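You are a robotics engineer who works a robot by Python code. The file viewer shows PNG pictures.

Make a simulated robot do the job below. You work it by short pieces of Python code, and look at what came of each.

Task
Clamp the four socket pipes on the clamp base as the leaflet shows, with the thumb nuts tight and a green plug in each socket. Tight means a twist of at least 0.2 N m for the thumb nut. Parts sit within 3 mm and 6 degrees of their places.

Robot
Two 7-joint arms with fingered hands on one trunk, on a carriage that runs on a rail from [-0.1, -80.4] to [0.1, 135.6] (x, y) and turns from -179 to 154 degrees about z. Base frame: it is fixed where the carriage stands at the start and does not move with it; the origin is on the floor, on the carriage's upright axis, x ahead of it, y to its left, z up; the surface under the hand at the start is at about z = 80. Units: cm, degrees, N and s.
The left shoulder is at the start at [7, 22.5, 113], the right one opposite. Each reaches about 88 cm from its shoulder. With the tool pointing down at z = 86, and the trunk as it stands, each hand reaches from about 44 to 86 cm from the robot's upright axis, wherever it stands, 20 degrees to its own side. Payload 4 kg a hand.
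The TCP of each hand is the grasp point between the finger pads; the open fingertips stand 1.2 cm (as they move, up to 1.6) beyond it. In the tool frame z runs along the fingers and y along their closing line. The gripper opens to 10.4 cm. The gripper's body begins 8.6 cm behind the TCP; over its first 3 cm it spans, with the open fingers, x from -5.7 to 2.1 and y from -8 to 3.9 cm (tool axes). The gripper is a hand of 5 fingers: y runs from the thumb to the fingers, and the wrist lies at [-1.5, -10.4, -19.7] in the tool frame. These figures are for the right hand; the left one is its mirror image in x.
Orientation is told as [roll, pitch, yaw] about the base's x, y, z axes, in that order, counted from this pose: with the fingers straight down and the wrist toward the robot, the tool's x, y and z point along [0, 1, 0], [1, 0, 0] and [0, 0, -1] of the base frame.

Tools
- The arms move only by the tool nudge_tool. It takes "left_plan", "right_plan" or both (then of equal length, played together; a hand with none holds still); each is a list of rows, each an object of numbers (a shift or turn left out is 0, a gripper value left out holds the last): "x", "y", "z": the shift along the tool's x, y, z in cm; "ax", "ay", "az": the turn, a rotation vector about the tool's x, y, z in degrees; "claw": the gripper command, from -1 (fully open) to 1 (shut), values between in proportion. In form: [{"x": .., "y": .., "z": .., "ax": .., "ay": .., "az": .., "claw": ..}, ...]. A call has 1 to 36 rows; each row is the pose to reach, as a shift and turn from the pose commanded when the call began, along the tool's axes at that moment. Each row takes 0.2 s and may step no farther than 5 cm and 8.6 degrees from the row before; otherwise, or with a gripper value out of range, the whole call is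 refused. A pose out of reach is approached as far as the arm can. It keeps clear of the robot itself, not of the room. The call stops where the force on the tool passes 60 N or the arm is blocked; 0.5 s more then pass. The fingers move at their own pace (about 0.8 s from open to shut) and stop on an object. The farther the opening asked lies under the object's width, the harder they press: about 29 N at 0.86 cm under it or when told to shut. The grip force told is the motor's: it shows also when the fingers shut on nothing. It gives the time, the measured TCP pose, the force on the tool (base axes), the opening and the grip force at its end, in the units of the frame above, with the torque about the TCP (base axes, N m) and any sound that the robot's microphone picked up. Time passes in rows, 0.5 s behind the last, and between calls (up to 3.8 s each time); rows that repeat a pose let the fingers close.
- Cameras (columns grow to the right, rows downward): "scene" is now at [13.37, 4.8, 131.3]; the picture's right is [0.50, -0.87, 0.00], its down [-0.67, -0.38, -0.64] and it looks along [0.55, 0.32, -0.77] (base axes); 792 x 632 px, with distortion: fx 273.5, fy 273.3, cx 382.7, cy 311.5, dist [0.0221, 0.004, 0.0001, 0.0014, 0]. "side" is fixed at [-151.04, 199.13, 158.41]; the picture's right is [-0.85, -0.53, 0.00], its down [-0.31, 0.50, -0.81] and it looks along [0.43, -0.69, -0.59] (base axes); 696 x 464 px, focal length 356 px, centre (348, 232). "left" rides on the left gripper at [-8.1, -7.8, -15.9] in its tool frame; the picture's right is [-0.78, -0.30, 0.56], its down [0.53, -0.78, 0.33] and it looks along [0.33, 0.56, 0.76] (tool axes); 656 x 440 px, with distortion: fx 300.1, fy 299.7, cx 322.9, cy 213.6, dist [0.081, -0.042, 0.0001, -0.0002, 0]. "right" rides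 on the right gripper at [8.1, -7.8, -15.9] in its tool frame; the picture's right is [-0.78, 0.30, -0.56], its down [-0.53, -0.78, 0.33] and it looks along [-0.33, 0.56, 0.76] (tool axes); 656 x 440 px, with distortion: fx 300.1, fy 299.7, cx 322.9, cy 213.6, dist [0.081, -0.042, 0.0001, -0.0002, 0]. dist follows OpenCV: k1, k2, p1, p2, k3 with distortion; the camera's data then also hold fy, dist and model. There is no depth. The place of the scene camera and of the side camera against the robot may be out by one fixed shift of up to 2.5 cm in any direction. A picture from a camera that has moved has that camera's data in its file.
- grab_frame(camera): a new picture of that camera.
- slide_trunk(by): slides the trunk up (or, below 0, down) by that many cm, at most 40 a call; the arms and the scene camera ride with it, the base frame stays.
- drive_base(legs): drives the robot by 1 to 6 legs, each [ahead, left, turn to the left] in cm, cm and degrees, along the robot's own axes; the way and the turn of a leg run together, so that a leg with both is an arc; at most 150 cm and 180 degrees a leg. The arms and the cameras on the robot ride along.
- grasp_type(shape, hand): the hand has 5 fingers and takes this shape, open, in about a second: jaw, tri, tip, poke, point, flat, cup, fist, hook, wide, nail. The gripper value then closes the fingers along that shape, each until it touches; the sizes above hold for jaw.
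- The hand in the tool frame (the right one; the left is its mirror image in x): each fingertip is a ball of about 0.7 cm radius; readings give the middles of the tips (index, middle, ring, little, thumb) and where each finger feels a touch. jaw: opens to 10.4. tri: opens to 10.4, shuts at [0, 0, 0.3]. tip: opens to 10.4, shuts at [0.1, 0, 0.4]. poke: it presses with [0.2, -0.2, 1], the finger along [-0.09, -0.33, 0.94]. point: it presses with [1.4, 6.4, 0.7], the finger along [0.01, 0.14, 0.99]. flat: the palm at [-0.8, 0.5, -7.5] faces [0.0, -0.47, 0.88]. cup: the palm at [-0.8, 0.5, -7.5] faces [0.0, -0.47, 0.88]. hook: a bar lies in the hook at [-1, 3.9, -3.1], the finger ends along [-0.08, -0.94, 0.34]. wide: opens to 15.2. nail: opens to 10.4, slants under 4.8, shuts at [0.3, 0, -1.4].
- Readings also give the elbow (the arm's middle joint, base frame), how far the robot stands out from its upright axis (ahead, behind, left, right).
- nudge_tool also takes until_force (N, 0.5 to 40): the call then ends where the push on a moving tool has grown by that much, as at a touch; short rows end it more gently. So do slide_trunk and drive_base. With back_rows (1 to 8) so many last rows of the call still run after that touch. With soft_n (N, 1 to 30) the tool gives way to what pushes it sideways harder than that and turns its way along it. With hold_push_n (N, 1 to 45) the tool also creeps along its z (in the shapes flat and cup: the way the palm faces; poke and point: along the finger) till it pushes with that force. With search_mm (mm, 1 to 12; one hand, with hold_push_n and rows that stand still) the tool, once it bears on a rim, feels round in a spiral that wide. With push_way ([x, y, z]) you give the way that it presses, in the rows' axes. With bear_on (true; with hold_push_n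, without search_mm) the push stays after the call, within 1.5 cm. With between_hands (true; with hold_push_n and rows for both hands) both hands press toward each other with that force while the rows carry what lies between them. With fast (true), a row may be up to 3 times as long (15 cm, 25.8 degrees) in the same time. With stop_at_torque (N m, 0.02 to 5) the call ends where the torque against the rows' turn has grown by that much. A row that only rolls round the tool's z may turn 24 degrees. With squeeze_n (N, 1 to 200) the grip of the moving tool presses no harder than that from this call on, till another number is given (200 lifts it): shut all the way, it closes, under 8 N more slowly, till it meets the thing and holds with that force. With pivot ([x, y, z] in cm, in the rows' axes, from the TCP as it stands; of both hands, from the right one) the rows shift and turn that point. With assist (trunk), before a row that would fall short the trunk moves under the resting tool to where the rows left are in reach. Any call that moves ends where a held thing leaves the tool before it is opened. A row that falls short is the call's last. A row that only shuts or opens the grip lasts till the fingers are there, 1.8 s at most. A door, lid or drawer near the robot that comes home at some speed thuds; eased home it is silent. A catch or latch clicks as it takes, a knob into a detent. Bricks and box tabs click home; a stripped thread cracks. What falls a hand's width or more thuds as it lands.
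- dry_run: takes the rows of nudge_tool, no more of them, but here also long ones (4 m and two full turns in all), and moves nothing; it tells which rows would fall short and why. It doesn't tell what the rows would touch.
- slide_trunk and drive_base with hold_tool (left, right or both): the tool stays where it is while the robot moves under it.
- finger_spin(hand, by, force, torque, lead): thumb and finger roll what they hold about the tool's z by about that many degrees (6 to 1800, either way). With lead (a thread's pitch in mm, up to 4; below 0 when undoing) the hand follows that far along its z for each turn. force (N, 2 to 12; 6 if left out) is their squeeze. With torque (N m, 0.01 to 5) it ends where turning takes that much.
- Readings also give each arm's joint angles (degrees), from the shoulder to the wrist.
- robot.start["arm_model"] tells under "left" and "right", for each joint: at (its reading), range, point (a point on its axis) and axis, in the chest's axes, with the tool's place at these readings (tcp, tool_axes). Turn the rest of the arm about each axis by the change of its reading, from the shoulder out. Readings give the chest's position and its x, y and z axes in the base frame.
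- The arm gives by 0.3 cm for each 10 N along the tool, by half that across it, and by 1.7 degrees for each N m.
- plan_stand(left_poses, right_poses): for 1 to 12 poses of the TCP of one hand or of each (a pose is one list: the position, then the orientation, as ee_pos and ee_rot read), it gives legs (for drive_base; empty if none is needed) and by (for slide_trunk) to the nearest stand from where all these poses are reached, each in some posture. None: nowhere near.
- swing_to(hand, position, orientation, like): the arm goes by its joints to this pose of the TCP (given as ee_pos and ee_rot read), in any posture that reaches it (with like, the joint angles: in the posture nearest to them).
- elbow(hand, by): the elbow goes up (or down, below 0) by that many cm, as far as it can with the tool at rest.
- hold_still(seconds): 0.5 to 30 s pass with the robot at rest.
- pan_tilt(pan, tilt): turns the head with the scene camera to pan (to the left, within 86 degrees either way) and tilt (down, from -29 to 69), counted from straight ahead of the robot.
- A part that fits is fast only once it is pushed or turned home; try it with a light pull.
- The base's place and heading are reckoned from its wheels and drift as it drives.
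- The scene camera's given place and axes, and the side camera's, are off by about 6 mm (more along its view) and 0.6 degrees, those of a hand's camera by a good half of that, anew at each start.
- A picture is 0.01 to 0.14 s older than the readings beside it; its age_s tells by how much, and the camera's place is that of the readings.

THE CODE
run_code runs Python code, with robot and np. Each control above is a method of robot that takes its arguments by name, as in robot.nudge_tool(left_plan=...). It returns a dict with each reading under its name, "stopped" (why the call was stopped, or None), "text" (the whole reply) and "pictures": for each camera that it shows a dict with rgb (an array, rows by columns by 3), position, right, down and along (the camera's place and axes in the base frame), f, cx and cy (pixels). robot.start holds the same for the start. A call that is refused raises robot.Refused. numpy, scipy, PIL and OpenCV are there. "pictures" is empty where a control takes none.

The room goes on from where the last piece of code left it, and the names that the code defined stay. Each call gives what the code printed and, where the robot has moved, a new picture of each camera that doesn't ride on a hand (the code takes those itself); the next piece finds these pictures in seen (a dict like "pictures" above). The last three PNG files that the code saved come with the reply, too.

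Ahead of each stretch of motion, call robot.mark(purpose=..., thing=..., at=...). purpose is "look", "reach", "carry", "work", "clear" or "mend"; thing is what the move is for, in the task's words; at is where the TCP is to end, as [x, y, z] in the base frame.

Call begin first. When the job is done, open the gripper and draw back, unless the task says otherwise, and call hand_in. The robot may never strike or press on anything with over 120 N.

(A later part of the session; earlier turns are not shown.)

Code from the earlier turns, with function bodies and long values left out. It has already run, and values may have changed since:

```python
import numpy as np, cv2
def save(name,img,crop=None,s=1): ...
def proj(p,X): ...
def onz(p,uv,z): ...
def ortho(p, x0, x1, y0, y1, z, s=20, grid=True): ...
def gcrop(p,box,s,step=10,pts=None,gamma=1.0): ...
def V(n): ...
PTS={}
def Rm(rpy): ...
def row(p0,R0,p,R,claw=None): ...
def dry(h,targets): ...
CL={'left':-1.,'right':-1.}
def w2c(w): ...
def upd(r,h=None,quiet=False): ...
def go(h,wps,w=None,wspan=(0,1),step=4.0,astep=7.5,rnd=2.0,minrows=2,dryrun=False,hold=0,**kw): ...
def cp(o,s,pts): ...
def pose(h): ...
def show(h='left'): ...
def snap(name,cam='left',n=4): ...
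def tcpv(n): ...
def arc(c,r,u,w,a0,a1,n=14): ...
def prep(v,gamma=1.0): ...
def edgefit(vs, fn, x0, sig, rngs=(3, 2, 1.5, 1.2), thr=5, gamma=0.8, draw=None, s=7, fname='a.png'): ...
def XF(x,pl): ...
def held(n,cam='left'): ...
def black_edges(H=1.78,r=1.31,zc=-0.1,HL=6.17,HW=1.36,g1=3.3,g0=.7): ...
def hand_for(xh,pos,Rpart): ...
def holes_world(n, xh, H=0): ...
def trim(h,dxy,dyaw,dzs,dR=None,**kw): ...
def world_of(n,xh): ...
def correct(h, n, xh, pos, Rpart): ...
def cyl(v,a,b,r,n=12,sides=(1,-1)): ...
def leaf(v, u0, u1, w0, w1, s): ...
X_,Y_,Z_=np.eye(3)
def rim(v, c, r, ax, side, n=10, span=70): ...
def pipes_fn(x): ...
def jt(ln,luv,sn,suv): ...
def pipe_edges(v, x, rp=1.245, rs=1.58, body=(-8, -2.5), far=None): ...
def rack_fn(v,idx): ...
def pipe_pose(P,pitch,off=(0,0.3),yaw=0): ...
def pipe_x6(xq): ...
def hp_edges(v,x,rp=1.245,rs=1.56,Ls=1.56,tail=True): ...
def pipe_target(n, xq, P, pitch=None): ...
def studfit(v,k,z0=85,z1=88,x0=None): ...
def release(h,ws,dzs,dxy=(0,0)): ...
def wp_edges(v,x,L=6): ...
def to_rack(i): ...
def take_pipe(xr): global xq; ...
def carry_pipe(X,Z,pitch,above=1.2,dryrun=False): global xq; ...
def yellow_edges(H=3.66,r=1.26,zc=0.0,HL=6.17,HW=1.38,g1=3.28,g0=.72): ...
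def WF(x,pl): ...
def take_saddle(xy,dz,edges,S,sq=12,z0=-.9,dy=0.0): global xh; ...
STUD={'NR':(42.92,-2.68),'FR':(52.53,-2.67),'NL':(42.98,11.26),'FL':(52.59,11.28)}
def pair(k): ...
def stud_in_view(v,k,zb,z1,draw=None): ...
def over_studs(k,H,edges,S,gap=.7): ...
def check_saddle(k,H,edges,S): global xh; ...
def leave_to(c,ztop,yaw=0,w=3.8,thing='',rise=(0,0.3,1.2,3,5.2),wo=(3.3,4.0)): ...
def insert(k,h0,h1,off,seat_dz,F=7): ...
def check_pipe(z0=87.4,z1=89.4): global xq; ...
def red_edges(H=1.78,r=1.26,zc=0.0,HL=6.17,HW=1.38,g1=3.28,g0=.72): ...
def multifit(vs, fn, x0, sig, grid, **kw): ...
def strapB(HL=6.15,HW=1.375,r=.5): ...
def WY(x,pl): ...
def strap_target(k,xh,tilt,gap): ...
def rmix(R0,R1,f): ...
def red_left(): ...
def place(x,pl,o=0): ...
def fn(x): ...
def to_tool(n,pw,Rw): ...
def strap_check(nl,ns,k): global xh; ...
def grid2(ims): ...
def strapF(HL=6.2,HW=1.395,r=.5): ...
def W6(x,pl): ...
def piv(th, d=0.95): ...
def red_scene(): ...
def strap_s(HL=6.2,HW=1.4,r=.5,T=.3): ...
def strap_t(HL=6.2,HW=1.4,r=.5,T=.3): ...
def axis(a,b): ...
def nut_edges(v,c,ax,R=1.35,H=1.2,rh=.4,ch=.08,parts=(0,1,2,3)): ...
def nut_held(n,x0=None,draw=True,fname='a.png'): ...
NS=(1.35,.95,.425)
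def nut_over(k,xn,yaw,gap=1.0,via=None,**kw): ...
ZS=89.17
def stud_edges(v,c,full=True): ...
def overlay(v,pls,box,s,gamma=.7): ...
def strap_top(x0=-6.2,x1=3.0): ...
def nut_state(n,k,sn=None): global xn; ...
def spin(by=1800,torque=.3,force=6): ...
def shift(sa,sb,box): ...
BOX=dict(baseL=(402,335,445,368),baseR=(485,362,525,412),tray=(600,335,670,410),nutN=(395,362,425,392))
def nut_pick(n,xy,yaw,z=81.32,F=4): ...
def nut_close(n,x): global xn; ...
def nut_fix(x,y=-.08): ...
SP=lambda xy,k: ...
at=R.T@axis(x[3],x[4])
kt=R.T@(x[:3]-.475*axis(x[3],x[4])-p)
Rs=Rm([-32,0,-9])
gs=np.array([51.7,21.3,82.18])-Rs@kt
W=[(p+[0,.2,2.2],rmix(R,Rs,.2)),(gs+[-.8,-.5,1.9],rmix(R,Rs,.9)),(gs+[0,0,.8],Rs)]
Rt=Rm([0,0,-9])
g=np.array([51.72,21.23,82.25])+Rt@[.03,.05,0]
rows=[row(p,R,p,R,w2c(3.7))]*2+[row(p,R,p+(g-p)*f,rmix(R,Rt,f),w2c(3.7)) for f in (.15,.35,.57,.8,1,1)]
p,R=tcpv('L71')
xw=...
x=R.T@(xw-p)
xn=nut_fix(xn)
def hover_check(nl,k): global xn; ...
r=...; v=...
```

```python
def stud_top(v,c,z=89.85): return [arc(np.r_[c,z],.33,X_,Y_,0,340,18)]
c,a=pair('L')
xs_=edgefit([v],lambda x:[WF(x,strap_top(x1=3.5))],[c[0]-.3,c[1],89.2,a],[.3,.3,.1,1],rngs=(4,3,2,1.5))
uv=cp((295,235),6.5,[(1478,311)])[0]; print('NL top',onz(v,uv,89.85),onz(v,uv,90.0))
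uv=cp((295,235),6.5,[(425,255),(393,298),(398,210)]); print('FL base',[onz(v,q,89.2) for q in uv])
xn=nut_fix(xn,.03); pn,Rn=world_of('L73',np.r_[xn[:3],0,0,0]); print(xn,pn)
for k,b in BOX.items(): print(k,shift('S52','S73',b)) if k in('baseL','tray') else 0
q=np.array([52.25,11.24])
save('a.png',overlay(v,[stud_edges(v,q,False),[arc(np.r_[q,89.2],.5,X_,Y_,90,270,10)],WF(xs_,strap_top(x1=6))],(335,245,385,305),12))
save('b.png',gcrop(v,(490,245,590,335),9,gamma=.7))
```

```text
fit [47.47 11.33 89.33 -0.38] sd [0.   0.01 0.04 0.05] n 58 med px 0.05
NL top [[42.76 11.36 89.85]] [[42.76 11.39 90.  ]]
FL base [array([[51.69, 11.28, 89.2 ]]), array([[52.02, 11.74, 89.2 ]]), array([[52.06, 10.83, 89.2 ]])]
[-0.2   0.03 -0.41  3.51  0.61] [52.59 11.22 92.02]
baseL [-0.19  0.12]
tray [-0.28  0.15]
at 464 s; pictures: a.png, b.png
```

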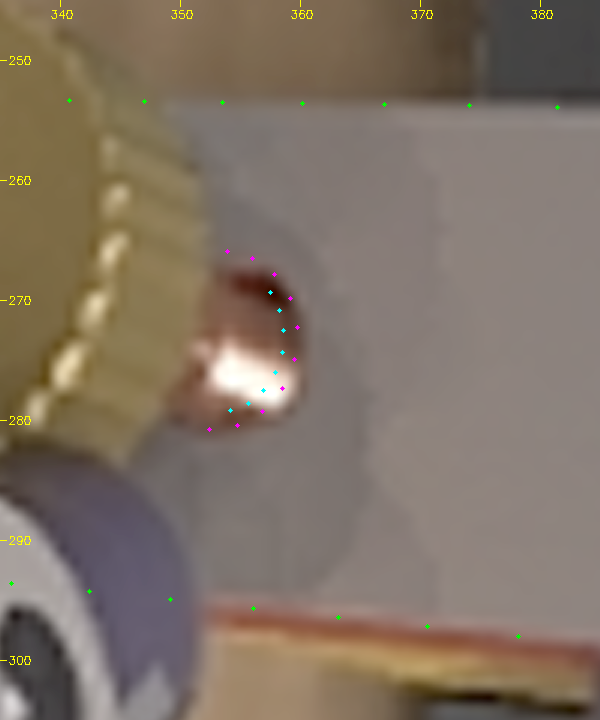

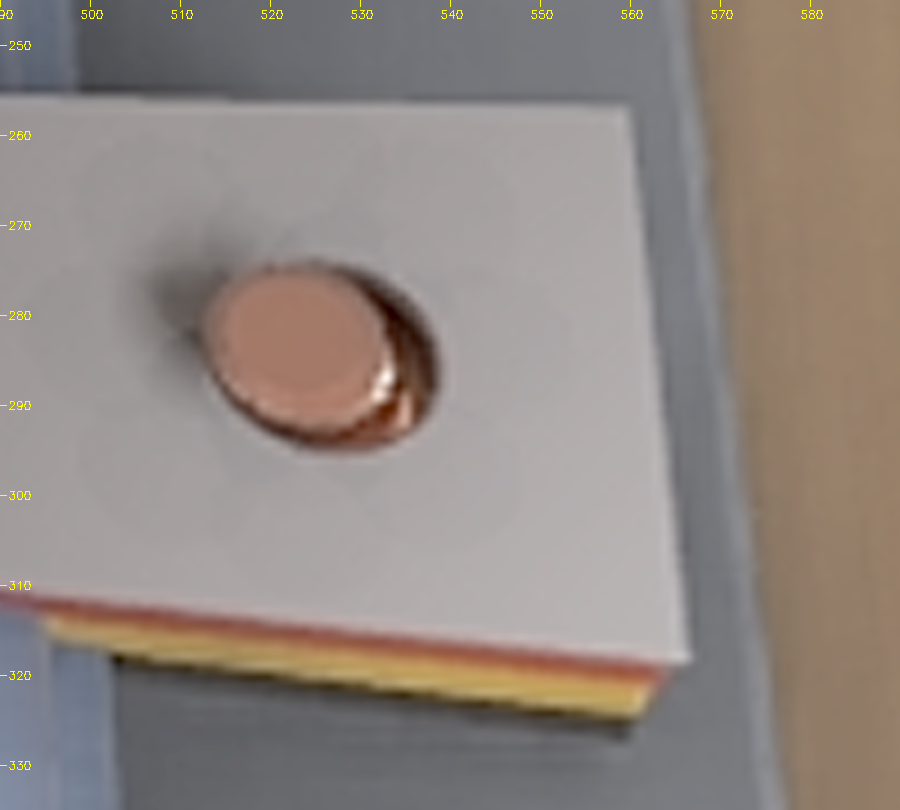

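```python
r=trim('left',[-.28,.06],0,[-.1,-.4,-.65,-.85,-1.0,-1.15,-1.3,-1.45,-1.6],until_force=3); print(r.get('left_touch'))
x_prev=nut_held('L73',xn,draw=False)
v,s,pn,axw=nut_state('L74','FL'); print(x_prev,xn); xn=nut_fix(xn,.03); print(world_of('L74',np.r_[xn[:3],0,0,0])[0])
xs_=edgefit([v],lambda x:[WF(x,strap_top(x1=3.5))],[c[0]-.2,c[1],89.3,a],[.3,.3,.1,1],rngs=(4,3,2,1.5))
```

```text
t 465.7 stop: stopped in row 8 (left hand): the force on the tool changed by as much as was asked; the commanded pose now lies on the row's line, as far along as the tool got | pos [52.66, 11.47, 90.69] rot [0.1, 0.2, -59.9] F [1.1, -0.2, 1.9] T [-0.02, -0.01, -0.01] w 2.35 grip 8.2
[[-0.06, 1.39, 0.4], None, None, None, [-0.11, -1.21, 0.31]]
fit [-0.1   0.13 -0.21  3.65  0.33] sd [0.04 0.04 0.08 1.03 1.26] n 50 med px 0.13
settled [52.6  11.53 90.82] [  0.05   0.17 -59.81]
fit [-0.05  0.2  -0.19  2.36  1.24] sd [0.03 0.03 0.07 0.91 1.16] n 54 med px 0.08
nut top [52.66 11.33 91.02] axis [ 0.05  0.01 -1.  ] bottom [52.72 11.34 89.67] stud (52.59, 11.28)
[-0.1   0.13 -0.21  3.65  0.33] [-0.05  0.2  -0.19  2.36  1.24]
[52.43 11.39 91.34]
fit [47.64 11.4  89.46 -0.17] sd [0.   0.01 0.04 0.06] n 58 med px 0.08
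at 466 s; pictures: scene, side, a.png, b.png
```

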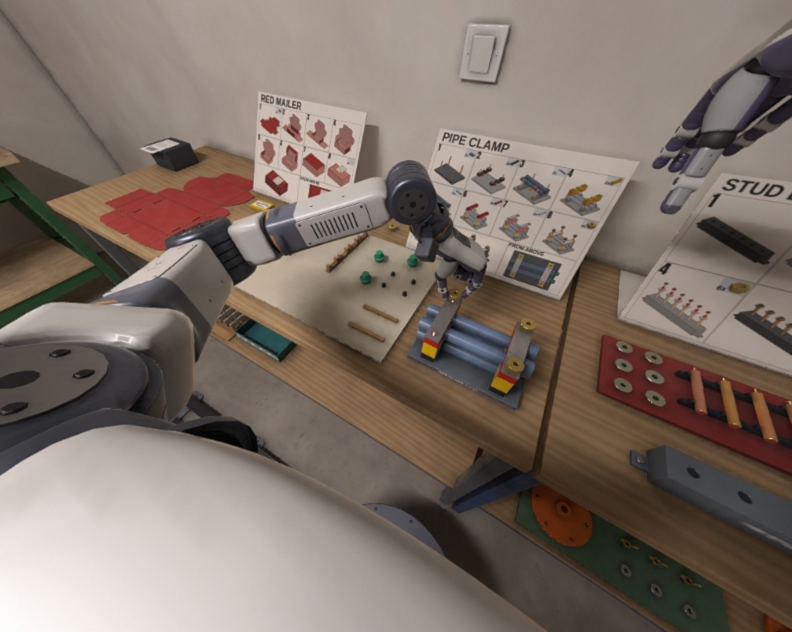

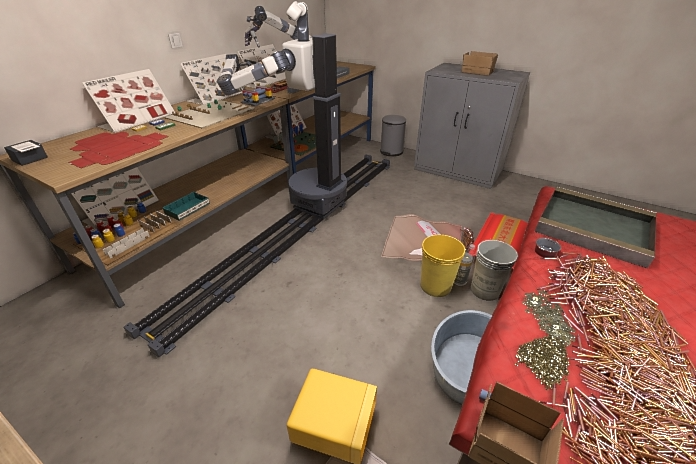

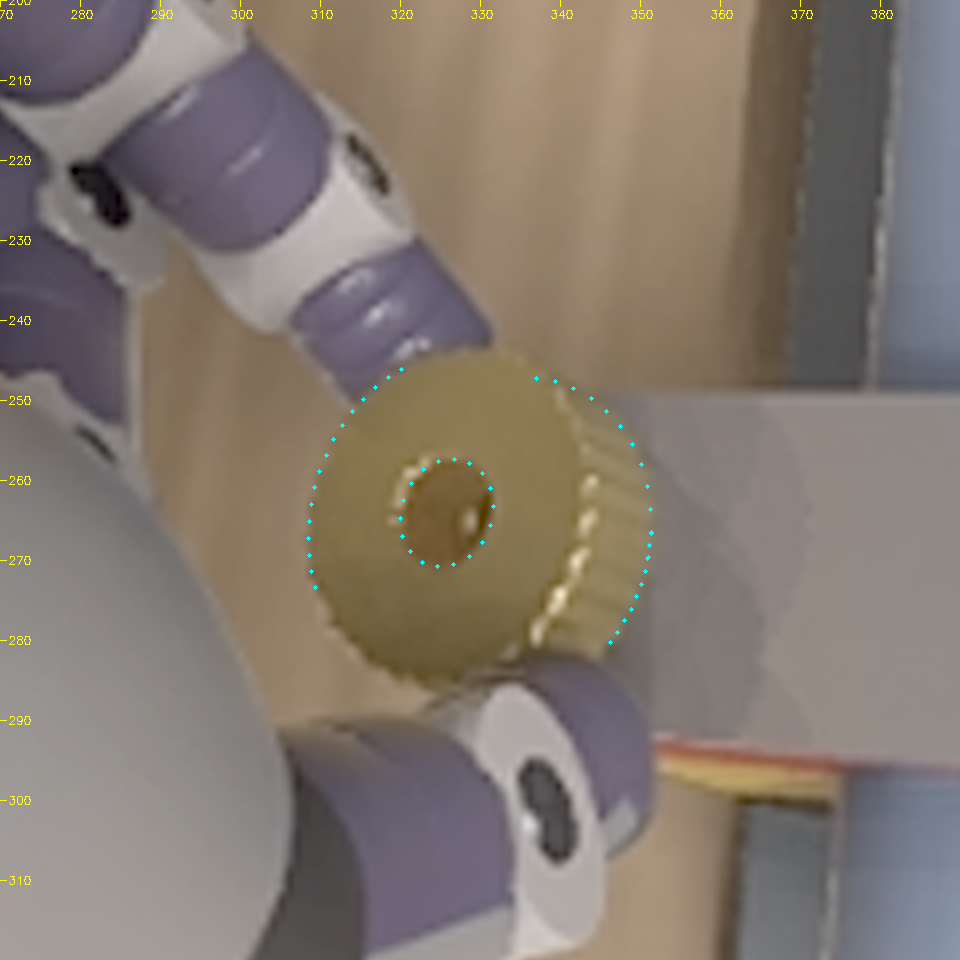

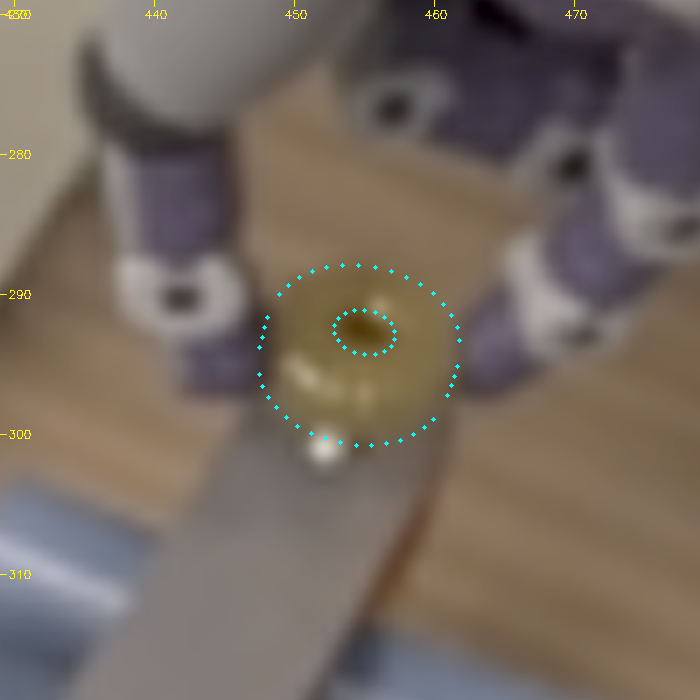

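```python
robot.mark(purpose='work',thing='thumb nut',at=[52.6,11.4,90.2])
r=spin(1800,.08)
v,s,pn,axw=nut_state('L75','FL')
```

```text
t 525.0 stop: None | pos [52.75, 11.52, 90.28] rot [0.1, 0.2, -59.8] F [-0.2, -0.3, 1.1] T [-0.02, -0.02, 0.0] w 2.58 grip 0.0
['fingers rolled: 1200.0', 'strokes: 30'] []
settled [52.67 11.55 90.32] [  0.03   0.21 -59.9 ]
fit [-0.11  0.24 -0.06  1.54  1.12] sd [0.04 0.04 0.08 1.05 1.32] n 54 med px 0.12
nut top [52.69 11.29 90.38] axis [ 0.03  0.   -1.  ] bottom [52.73 11.29 89.04] stud (52.59, 11.28)
at 525 s; pictures: scene, side, a.png, b.png
```

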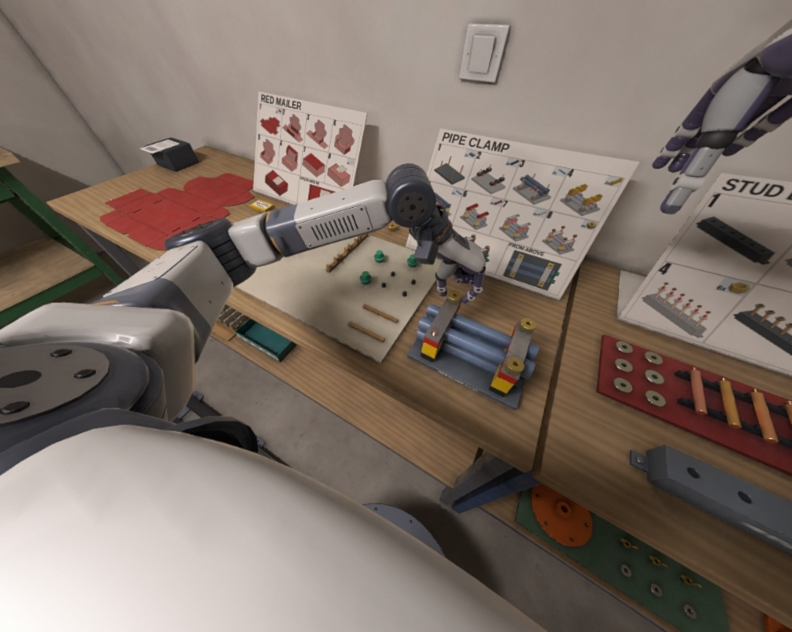

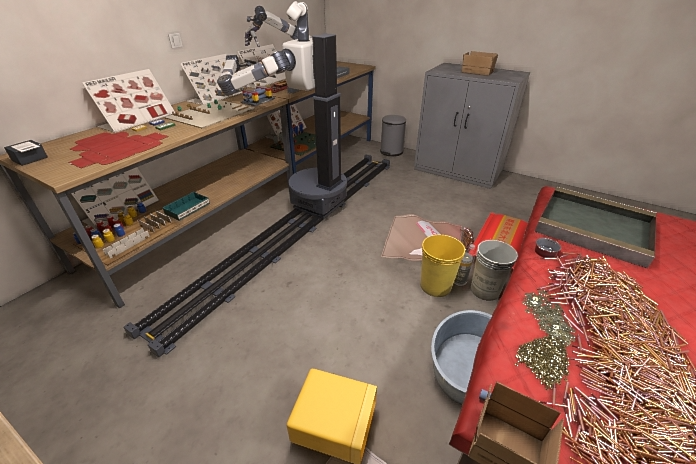

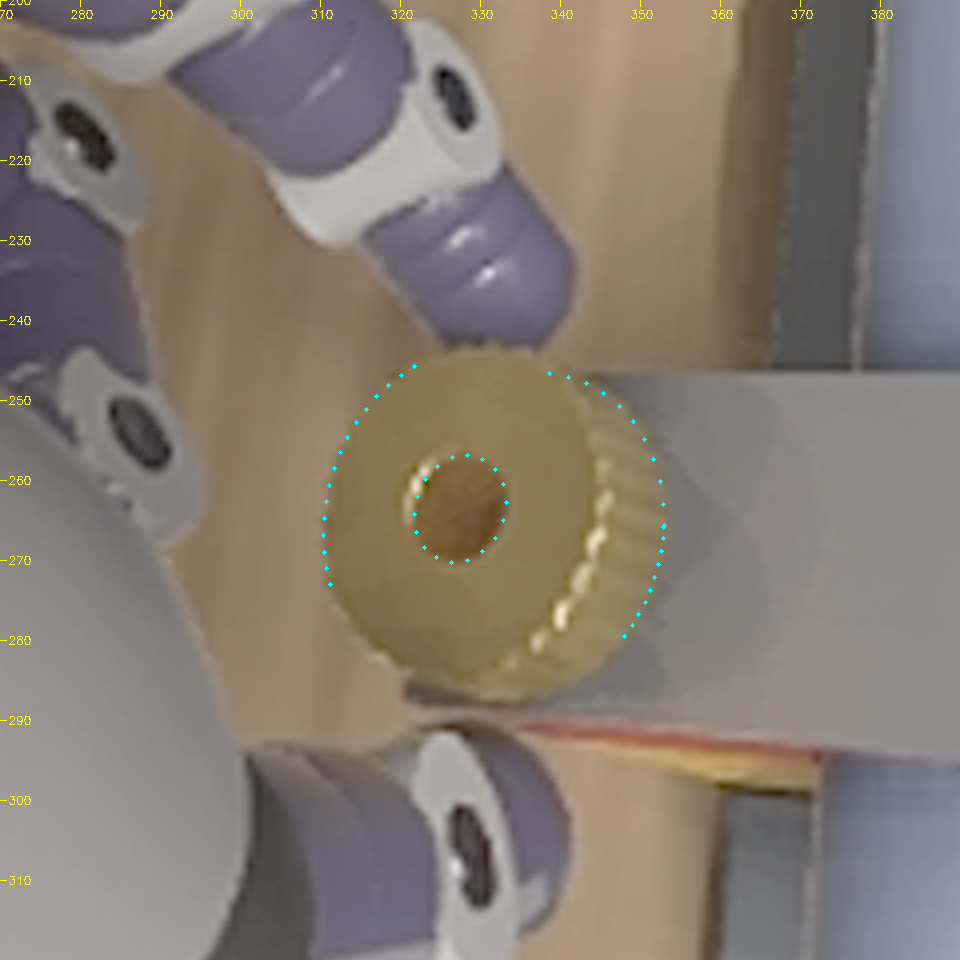

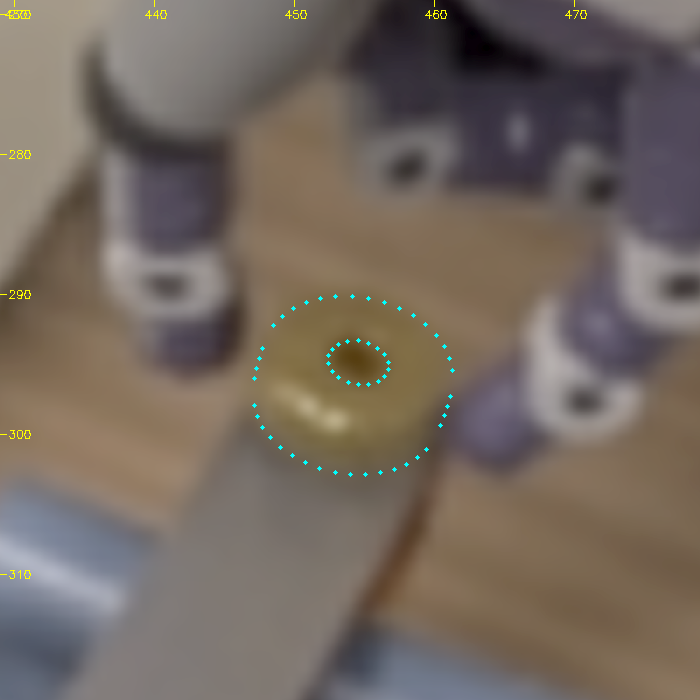

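```python
r=spin(720,.08)
v,s,pn,axw=nut_state('L76','FL')
save('a.png',np.hstack([ortho(s,64,94,22,62,81.0,s=22,grid=4)]))
u=proj(s,[79.6,40.3,85])[0].astype(int); save('b.png',gcrop(s,(u[0]-70,u[1]-70,u[0]+70,u[1]+50),8,gamma=0.8))
save('c.png',V('L46')['rgb'])
print({k:np.round(PTS[k],1) for k in PTS if not k[0] in 'tg'})
```

```text
t 559.3 stop: the twist at the wrist rose to the torque asked for | pos [52.93, 11.31, 90.23] rot [0.3, -0.2, -87.5] F [-0.2, 0.9, 0.1] T [-0.02, 0.05, 0.01] w 2.97 grip 0.0
['fingers rolled: 171.0', 'strokes: 6', 'stopped: the twist at the wrist rose to the torque asked for'] []
settled [52.95 11.51 90.35] [  0.33  -0.13 -87.55]
fit [-0.22  0.19 -0.05 -0.54  1.96] sd [0.03 0.04 0.08 0.92 1.17] n 54 med px 0.12
nut top [52.73 11.31 90.4 ] axis [-0.   -0.04 -1.  ] bottom [52.73 11.26 89.05] stud (52.59, 11.28)
{'aBL': array([74.6,  2.7, 82.7]), 'aBR': array([74.5, -4.1, 82.7]), 'aTL': array([76.9,  2.7, 86.7]), 'bFL': array([54.6, 15.2, 81.6]), 'bFR': array([54.6, -6.6, 81.6]), 'matFR': array([72.7, 19. , 80.9]), 'nutB': array([60.1,  1. , 81.7]), 'nutF': array([79.7, 40.4, 81.7]), 'nutM': array([47.4, 17.6, 82. ]), 'r1f': array([49. , 39.3, 82.8]), 'r1n': array([39.4, 39.3, 82.8]), 'r2f': array([45.7, 31.9, 82.9]), 'r2n': array([36.4, 33.8, 82.9]), 'sA1': array([57.9, 29.1, 82. ]), 'sA2': array([57.7, 19.6, 81.8]), 'sB1': array([65.5, 15. , 80.8]), 'sB2': array([58.9,  8.1, 80.8]), 'y2f': array([49. , 44.8, 84.6]), 'b1f': array([49.1, 61.3, 82.7]), 'b1n': array([39.5, 61.3, 82.7]), 'b2f': array([49.2, 73.2, 83. ]), 'matNL': array([36.8, 65.1, 80.9]), 'pF': array([78.5, 48.8, 83. ]), 'pM': array([63.9, 35.4, 83.8]), 'y1f': array([49. , 50.3, 84.6]), 'y1n': array([39.4, 50.3, 84.6]), 'y2n': array([39.4, 44.8, 84.7]), 'yc1': array([50.4, 51.6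, 84.6]), 'yc2': array([50.4, 48.9, 84.6]), 'yc3': array([38.1, 51.7, 84.6]), 'yc4': array([38.1, 48.9, 84.7]), 'b2n': array([42.4, 67.9, 82.1]), 'bNL': array([40.8, 15.2, 81.6]), 'bNR': array([40.8, -6.6, 81.6]), 'matNR': array([36.7, 19.1, 80.9]), 'nutN': array([36.5, 12.6, 81.7])}
at 559 s; pictures: scene, side, a.png, b.png, c.png
```

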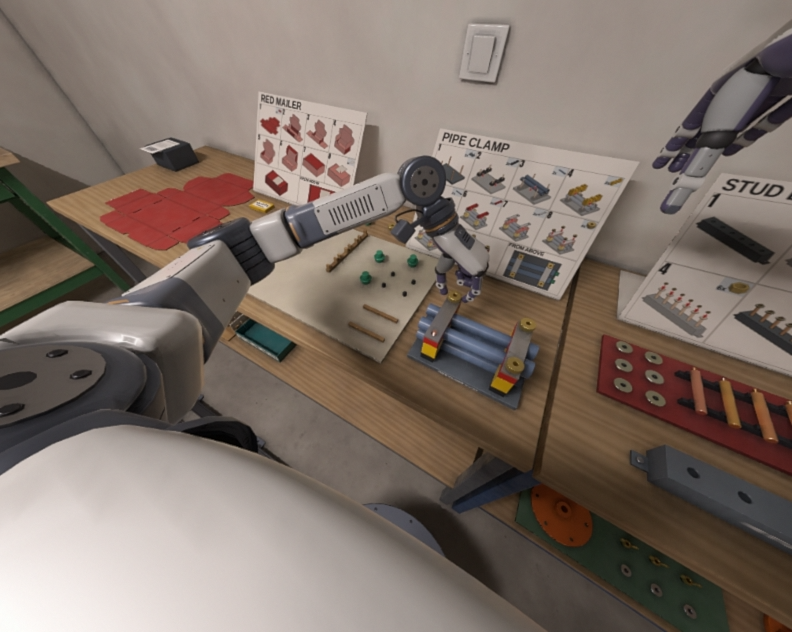

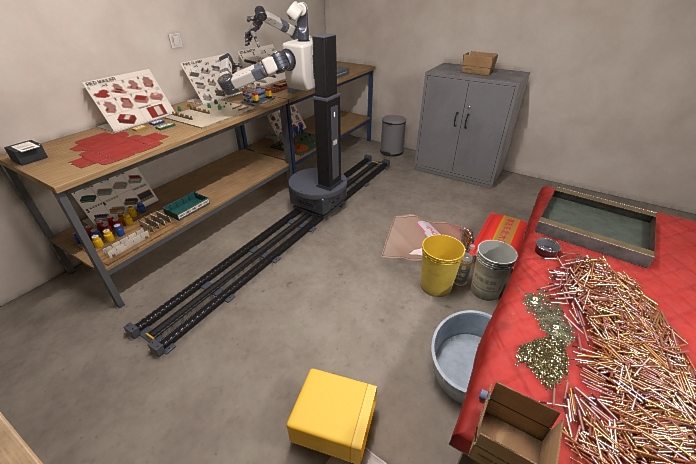

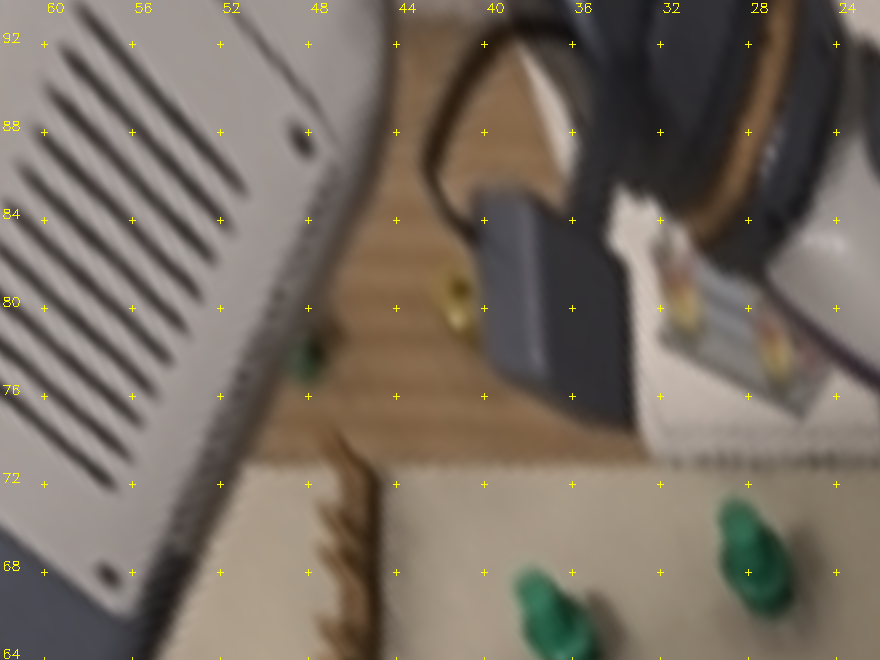

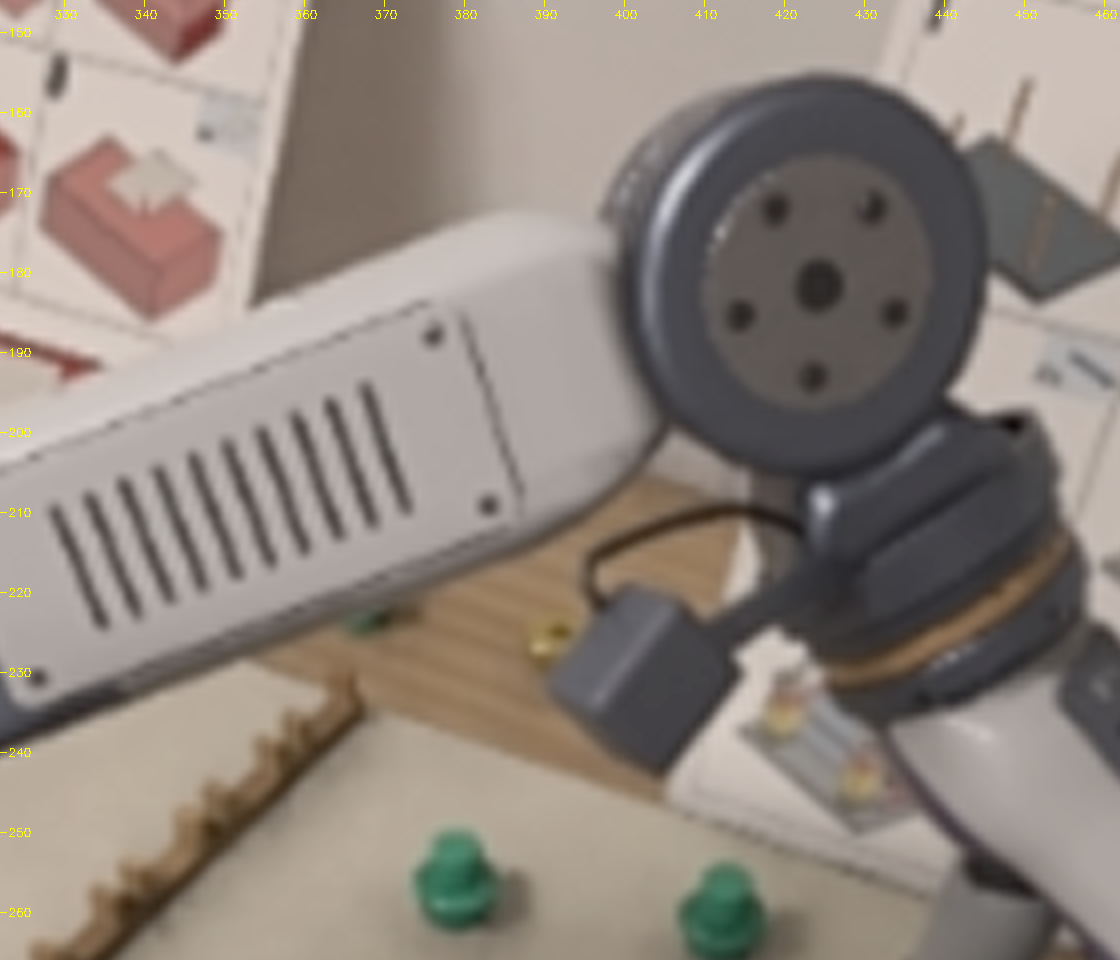

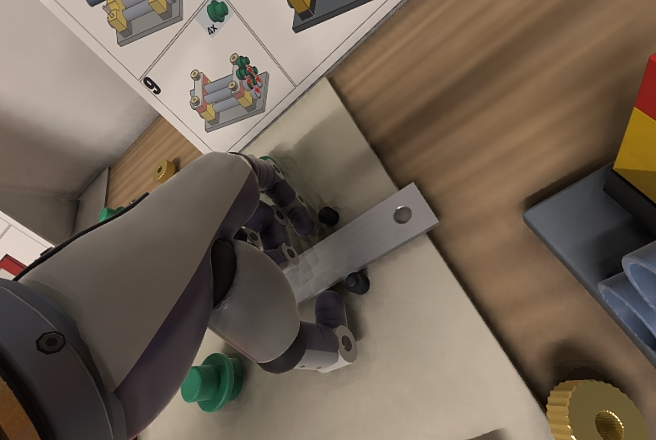

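```python
for yaw in (0,10): print(yaw,dry('left',[[56,16,94,0,0,-60],[72,37,93,0,0,yaw],[79.7,40.4,86,0,0,yaw],[79.7,40.4,81.2,0,0,yaw]])[:400])
print(dry('left',[[56,16,94,0,0,-60],[72,37,93,0,0,5],[78.5,48.8,88,0,0,5],[78.5,48.8,82.2,0,0,5]])[:400])
```

```text
0 left hand would fall short: row 4 (row 4: the arm is stretched; short by 0.7 cm and 0.0 degrees; the last pose is in reach with the trunk moved by -5.0 cm; with assist the robot looks for a place from which the rows are in reach)
left fingertips at the last pose, as now bent (base frame): [[81.7, 40.2, 80.7], [79.2, 41.0, 85.9], [78.9, 42.7, 86.7], [78.8, 43.8, 87.3], [77.4, 40.2, 80.8]]
10 every row is in reach
left fingertips at the last pose, as now bent (base frame): [[81.7, 40.6, 80.7], [79.1, 40.9, 85.9], [78.5, 42.6, 86.7], [78.2, 43.6, 87.3], [77.5, 39.8, 80.8]]
left hand would fall short: row 3, 4 (row 3: the arm is stretched; short by 1.0 cm and 0.0 degrees; no clear posture reaches the last pose from here; it does with the tool turned by [23.0, -19.0, 0.0] degrees about the base axes; with assist the robot looks for a place from which the rows are in reach)
left fingertips at the last pose, as now bent (base frame): [[80.5, 48.8, 81.7], [78.0, 49.4, 86
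at 559 s; pictures: scene, side
```

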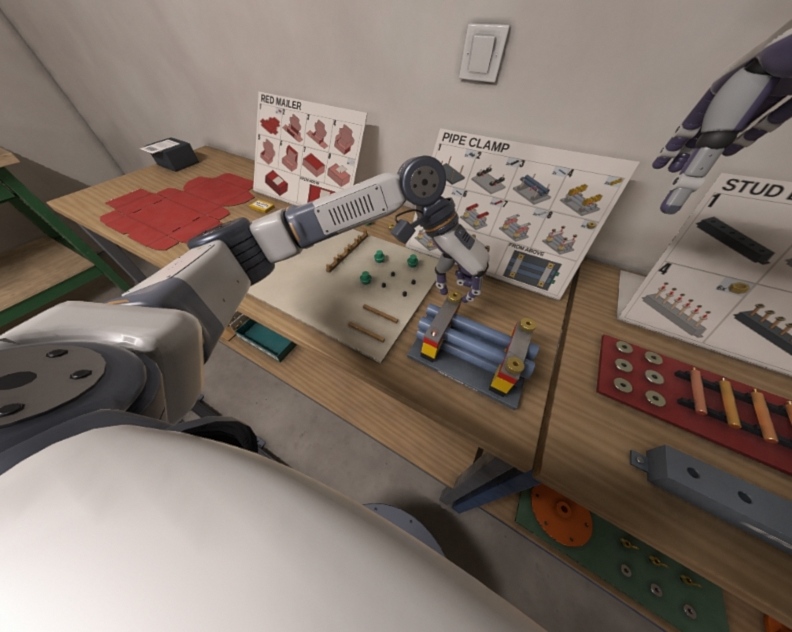

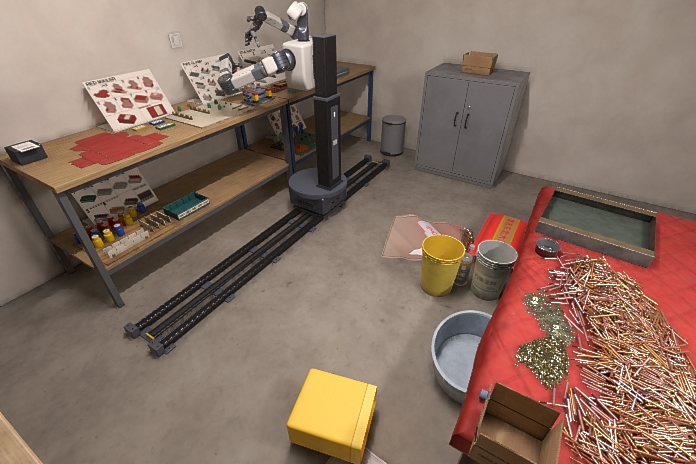

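```python
robot.mark(purpose='clear',thing='thumb nut',at=[52.9,11.5,92.6])
r=release('left',[3.8],[0,.8,2.2])
robot.mark(purpose='reach',thing='thumb nut',at=[79.7,40.4,81.3])
p,R=pose('left'); Rt=Rm([0,0,20]); g=np.array([79.7,40.4,81.3])
W=[(p+[1.5,2,1.5],rmix(R,Rt,.08)),(np.array([73,37.5,92]),rmix(R,Rt,.95)),(g+[-.5,0,7.5],Rt),(g+[0,0,3.8],Rt)]
print(go('left',W,step=3.8,astep=8,rnd=3,dryrun=True)[-1][0])
r=go('left',W,w=4.2,wspan=(0,.3),step=3.8,astep=8,rnd=3,hold=1)
v=snap('L77',n=6); s=snap('S77','scene',6); show(); print(r['left_joint angles'],r['chest position'])
x=edgefit([v],lambda x:[nut_edges(v,x[:3],Z_,*NS)],[79.7,40.4,81.6],[.3,.3,.05],rngs=(7,5,3,2,1.5),draw=(260,180,410,330),s=6)
save('b.png',v['rgb'])
```

```text
t 560.6 stop: None | pos [52.97, 11.39, 92.48] rot [0.3, -0.2, -87.5] F [0.1, -0.7, -0.1] T [-0.04, -0.01, -0.02] w 3.89 grip 0.1
18 rows every row is in reach
left fingertips at the last pose, as now bent (base frame): [[82.2, 41.2, 84.7], [79.1, 40.9, 89.8], [78.2, 42.4, 90.6], [77.8, 43.4, 91.3], [77.2, 39.4, 84.8]]
[79.7 40.4 85.1]
t 564.8 stop: None | pos [79.79, 40.39, 85.06] rot [-0.2, 0.2, 19.9] F [0.6, 0.3, -0.5] T [0.01, -0.03, -0.02] w 4.19 grip 0.1
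settled [79.77 40.26 85.3 ] [-0.08  0.11 19.81]
[74.3, 25.8, -56.2, 28.8, 46.5, -55.1, 22.9] [0.02, -0.08, 113.47]
fit [79.91 40.52 81.62] sd [0.01 0.03 0.05] n 57 med px 0.11
at 565 s; pictures: scene, side, a.png, b.png
```

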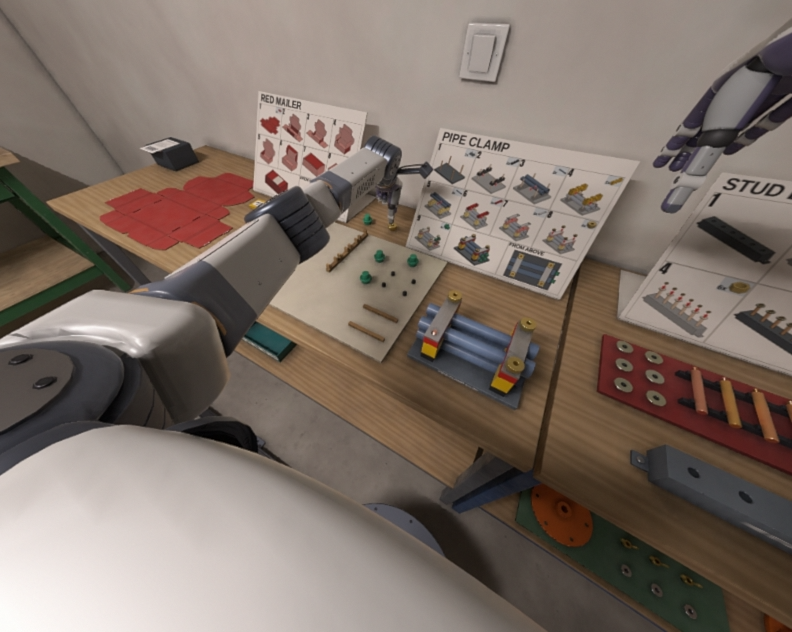

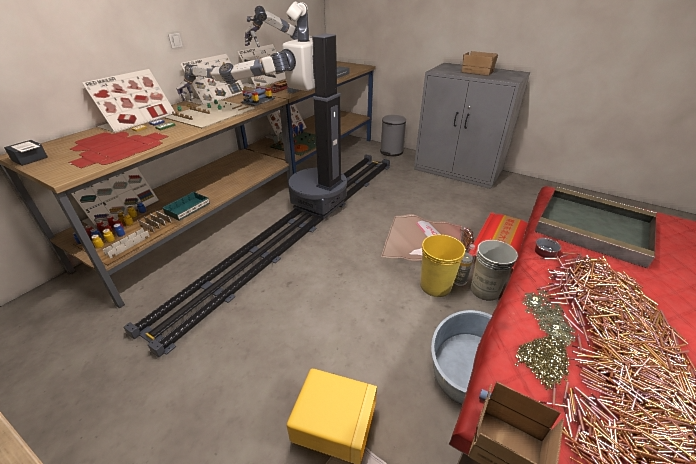

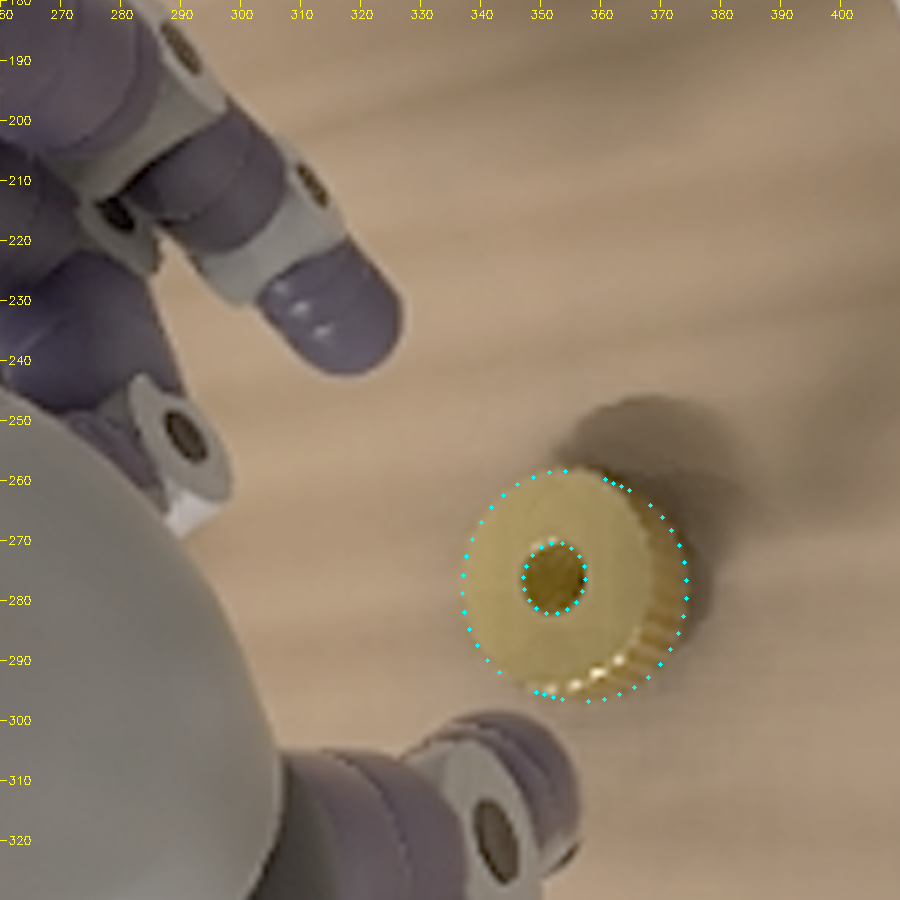

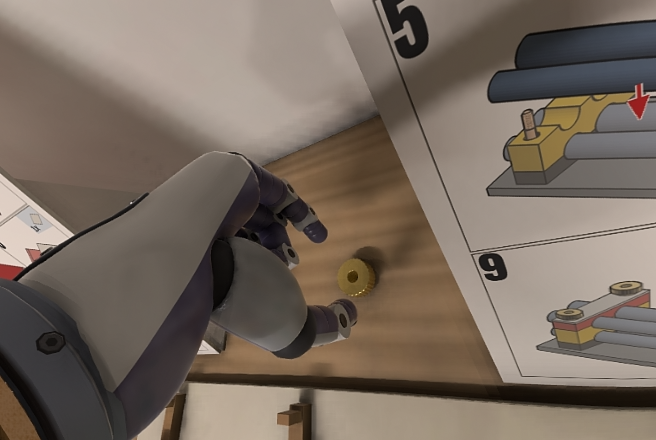

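```python
print(dry('left',[[79.95,40.55,81.3,0,0,20]])[:150])
r,x=nut_pick('L78',[79.9,40.52],20,z=81.4)
if r['stopped'] is None and np.abs(x[:2]).max()<.35 and abs(x[2]+.27)<.45: r=nut_close('L79',x); show()
```

```text
every row is in reach
left fingertips at the last pose, as now bent (base frame): [[82.6, 41.6, 80.7], [79.3, 41.2, 85.8], [78.4, 42.7, 86.6], [77.9, 
t 566.9 stop: None | pos [79.94, 40.4, 81.32] rot [-0.2, 0.2, 19.9] F [-0.2, -0.2, 0.1] T [-0.01, 0.02, -0.01] w 4.19 grip 0.1
None
settled [79.95 40.34 81.33] [-0.1   0.09 19.75]
fit [ 0.12 -0.11 -0.33] sd [0.03 0.03 0.06] n 56 med px 0.15
t 569.0 stop: None | pos [79.89, 40.6, 81.31] rot [-0.1, 0.1, 19.9] F [-0.4, 0.0, -0.2] T [0.02, 0.04, -0.02] w 2.33 grip 8.1
[[-0.04, 1.1, 0.41], None, None, None, [-0.08, -1.46, 0.32]]
fit [-0.08 -0.13 -0.24 -0.83  2.04] sd [0.03 0.03 0.07 0.82 1.23] n 56 med px 0.14
settled [79.88 40.62 81.26] [-0.06  0.12 19.86]
at 569 s; pictures: scene, side, a.png
```

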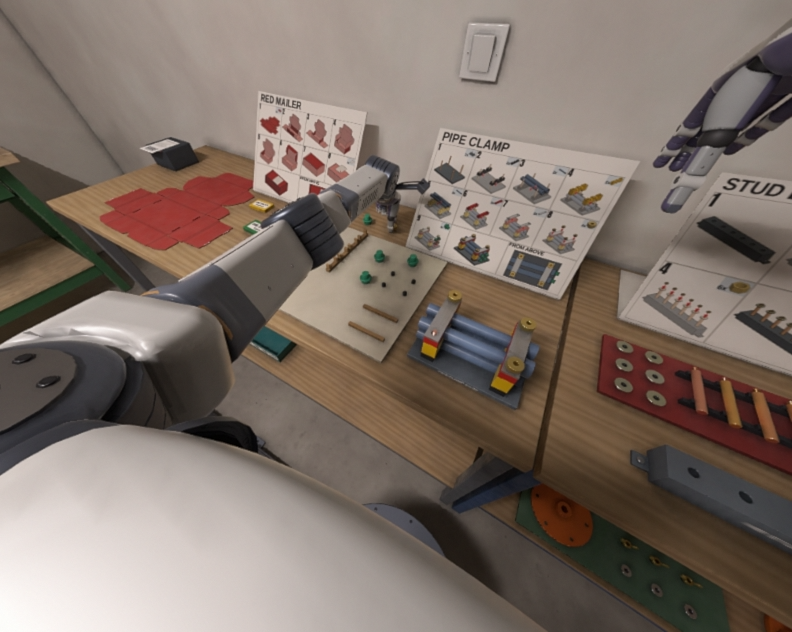

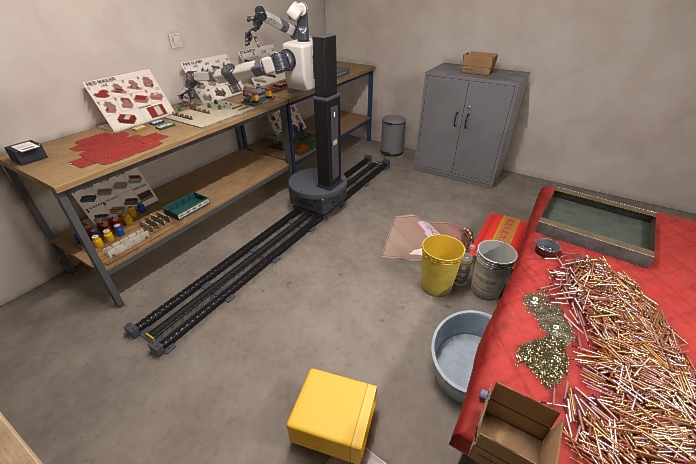

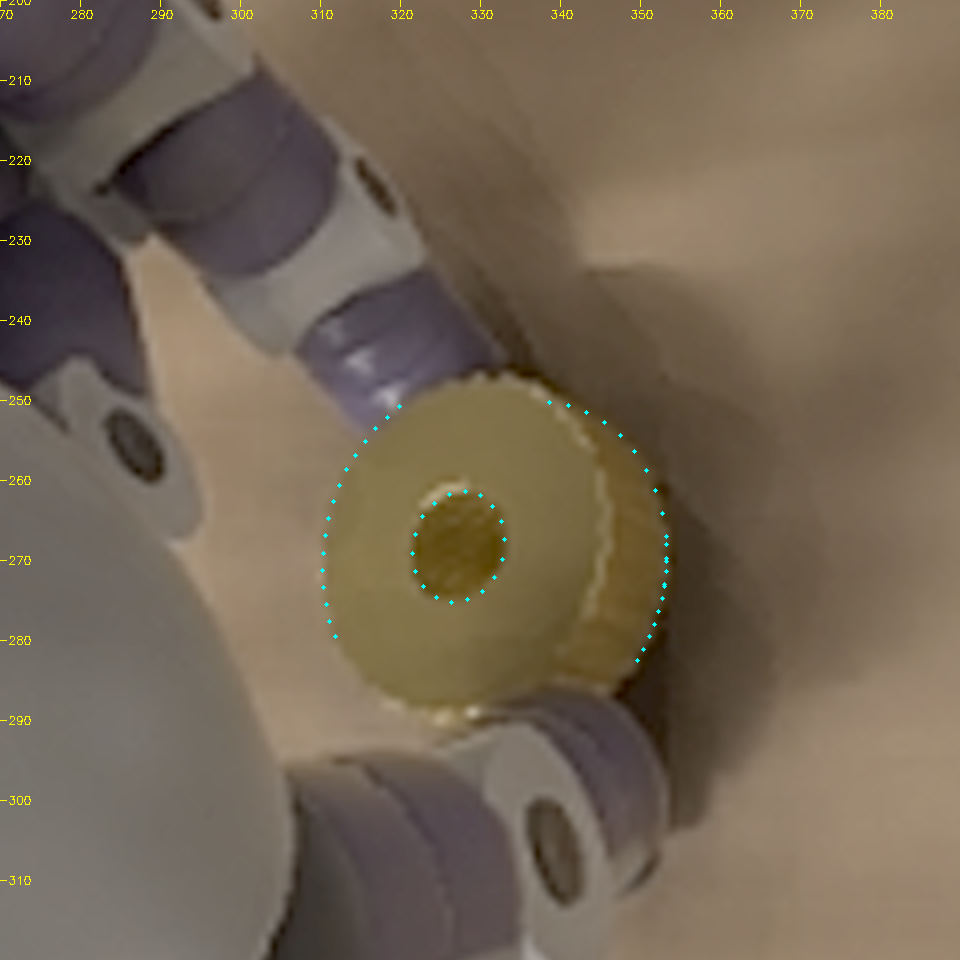

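```python
xn=nut_fix(xn,-.15)
via=lambda p,R,pt,Rt:[(p+[-1,0,5],R),(np.array([70,38,92.0]),rmix(R,Rt,.1)),(np.array([47,17,95.0]),rmix(R,Rt,.95)),(np.r_[pt[:2],pt[2]+1.8],Rt)]
r=nut_over('NL',xn,-80,via=via); print(r.get('left_touch'))
_nf=nut_fix; nut_fix=lambda x,y=-.15:_nf(x,y)
v,s,pn=hover_check('L80','NL')
```

```text
t 573.9 stop: None | pos [43.03, 11.15, 91.56] rot [0.3, 0.3, -79.4] F [0.9, 0.3, -1.7] T [0.02, 0.01, -0.01] w 2.33 grip 7.9
[[-0.12, 1.23, 0.44], None, None, None, [-0.11, -1.5, 0.35]]
settled [43.04 11.05 91.68] [  0.32   0.22 -79.5 ]
fit [-0.16 -0.05 -0.2   1.85  1.95] sd [0.03 0.03 0.07 0.79 1.05] n 56 med px 0.16
[-0.26 -0.15 -0.4   1.85  1.95]
nut top [42.76 11.15 92.08] axis [ 0.04 -0.02 -1.  ] stud (42.98, 11.26)
at 574 s; pictures: scene, side, a.png, b.png
```

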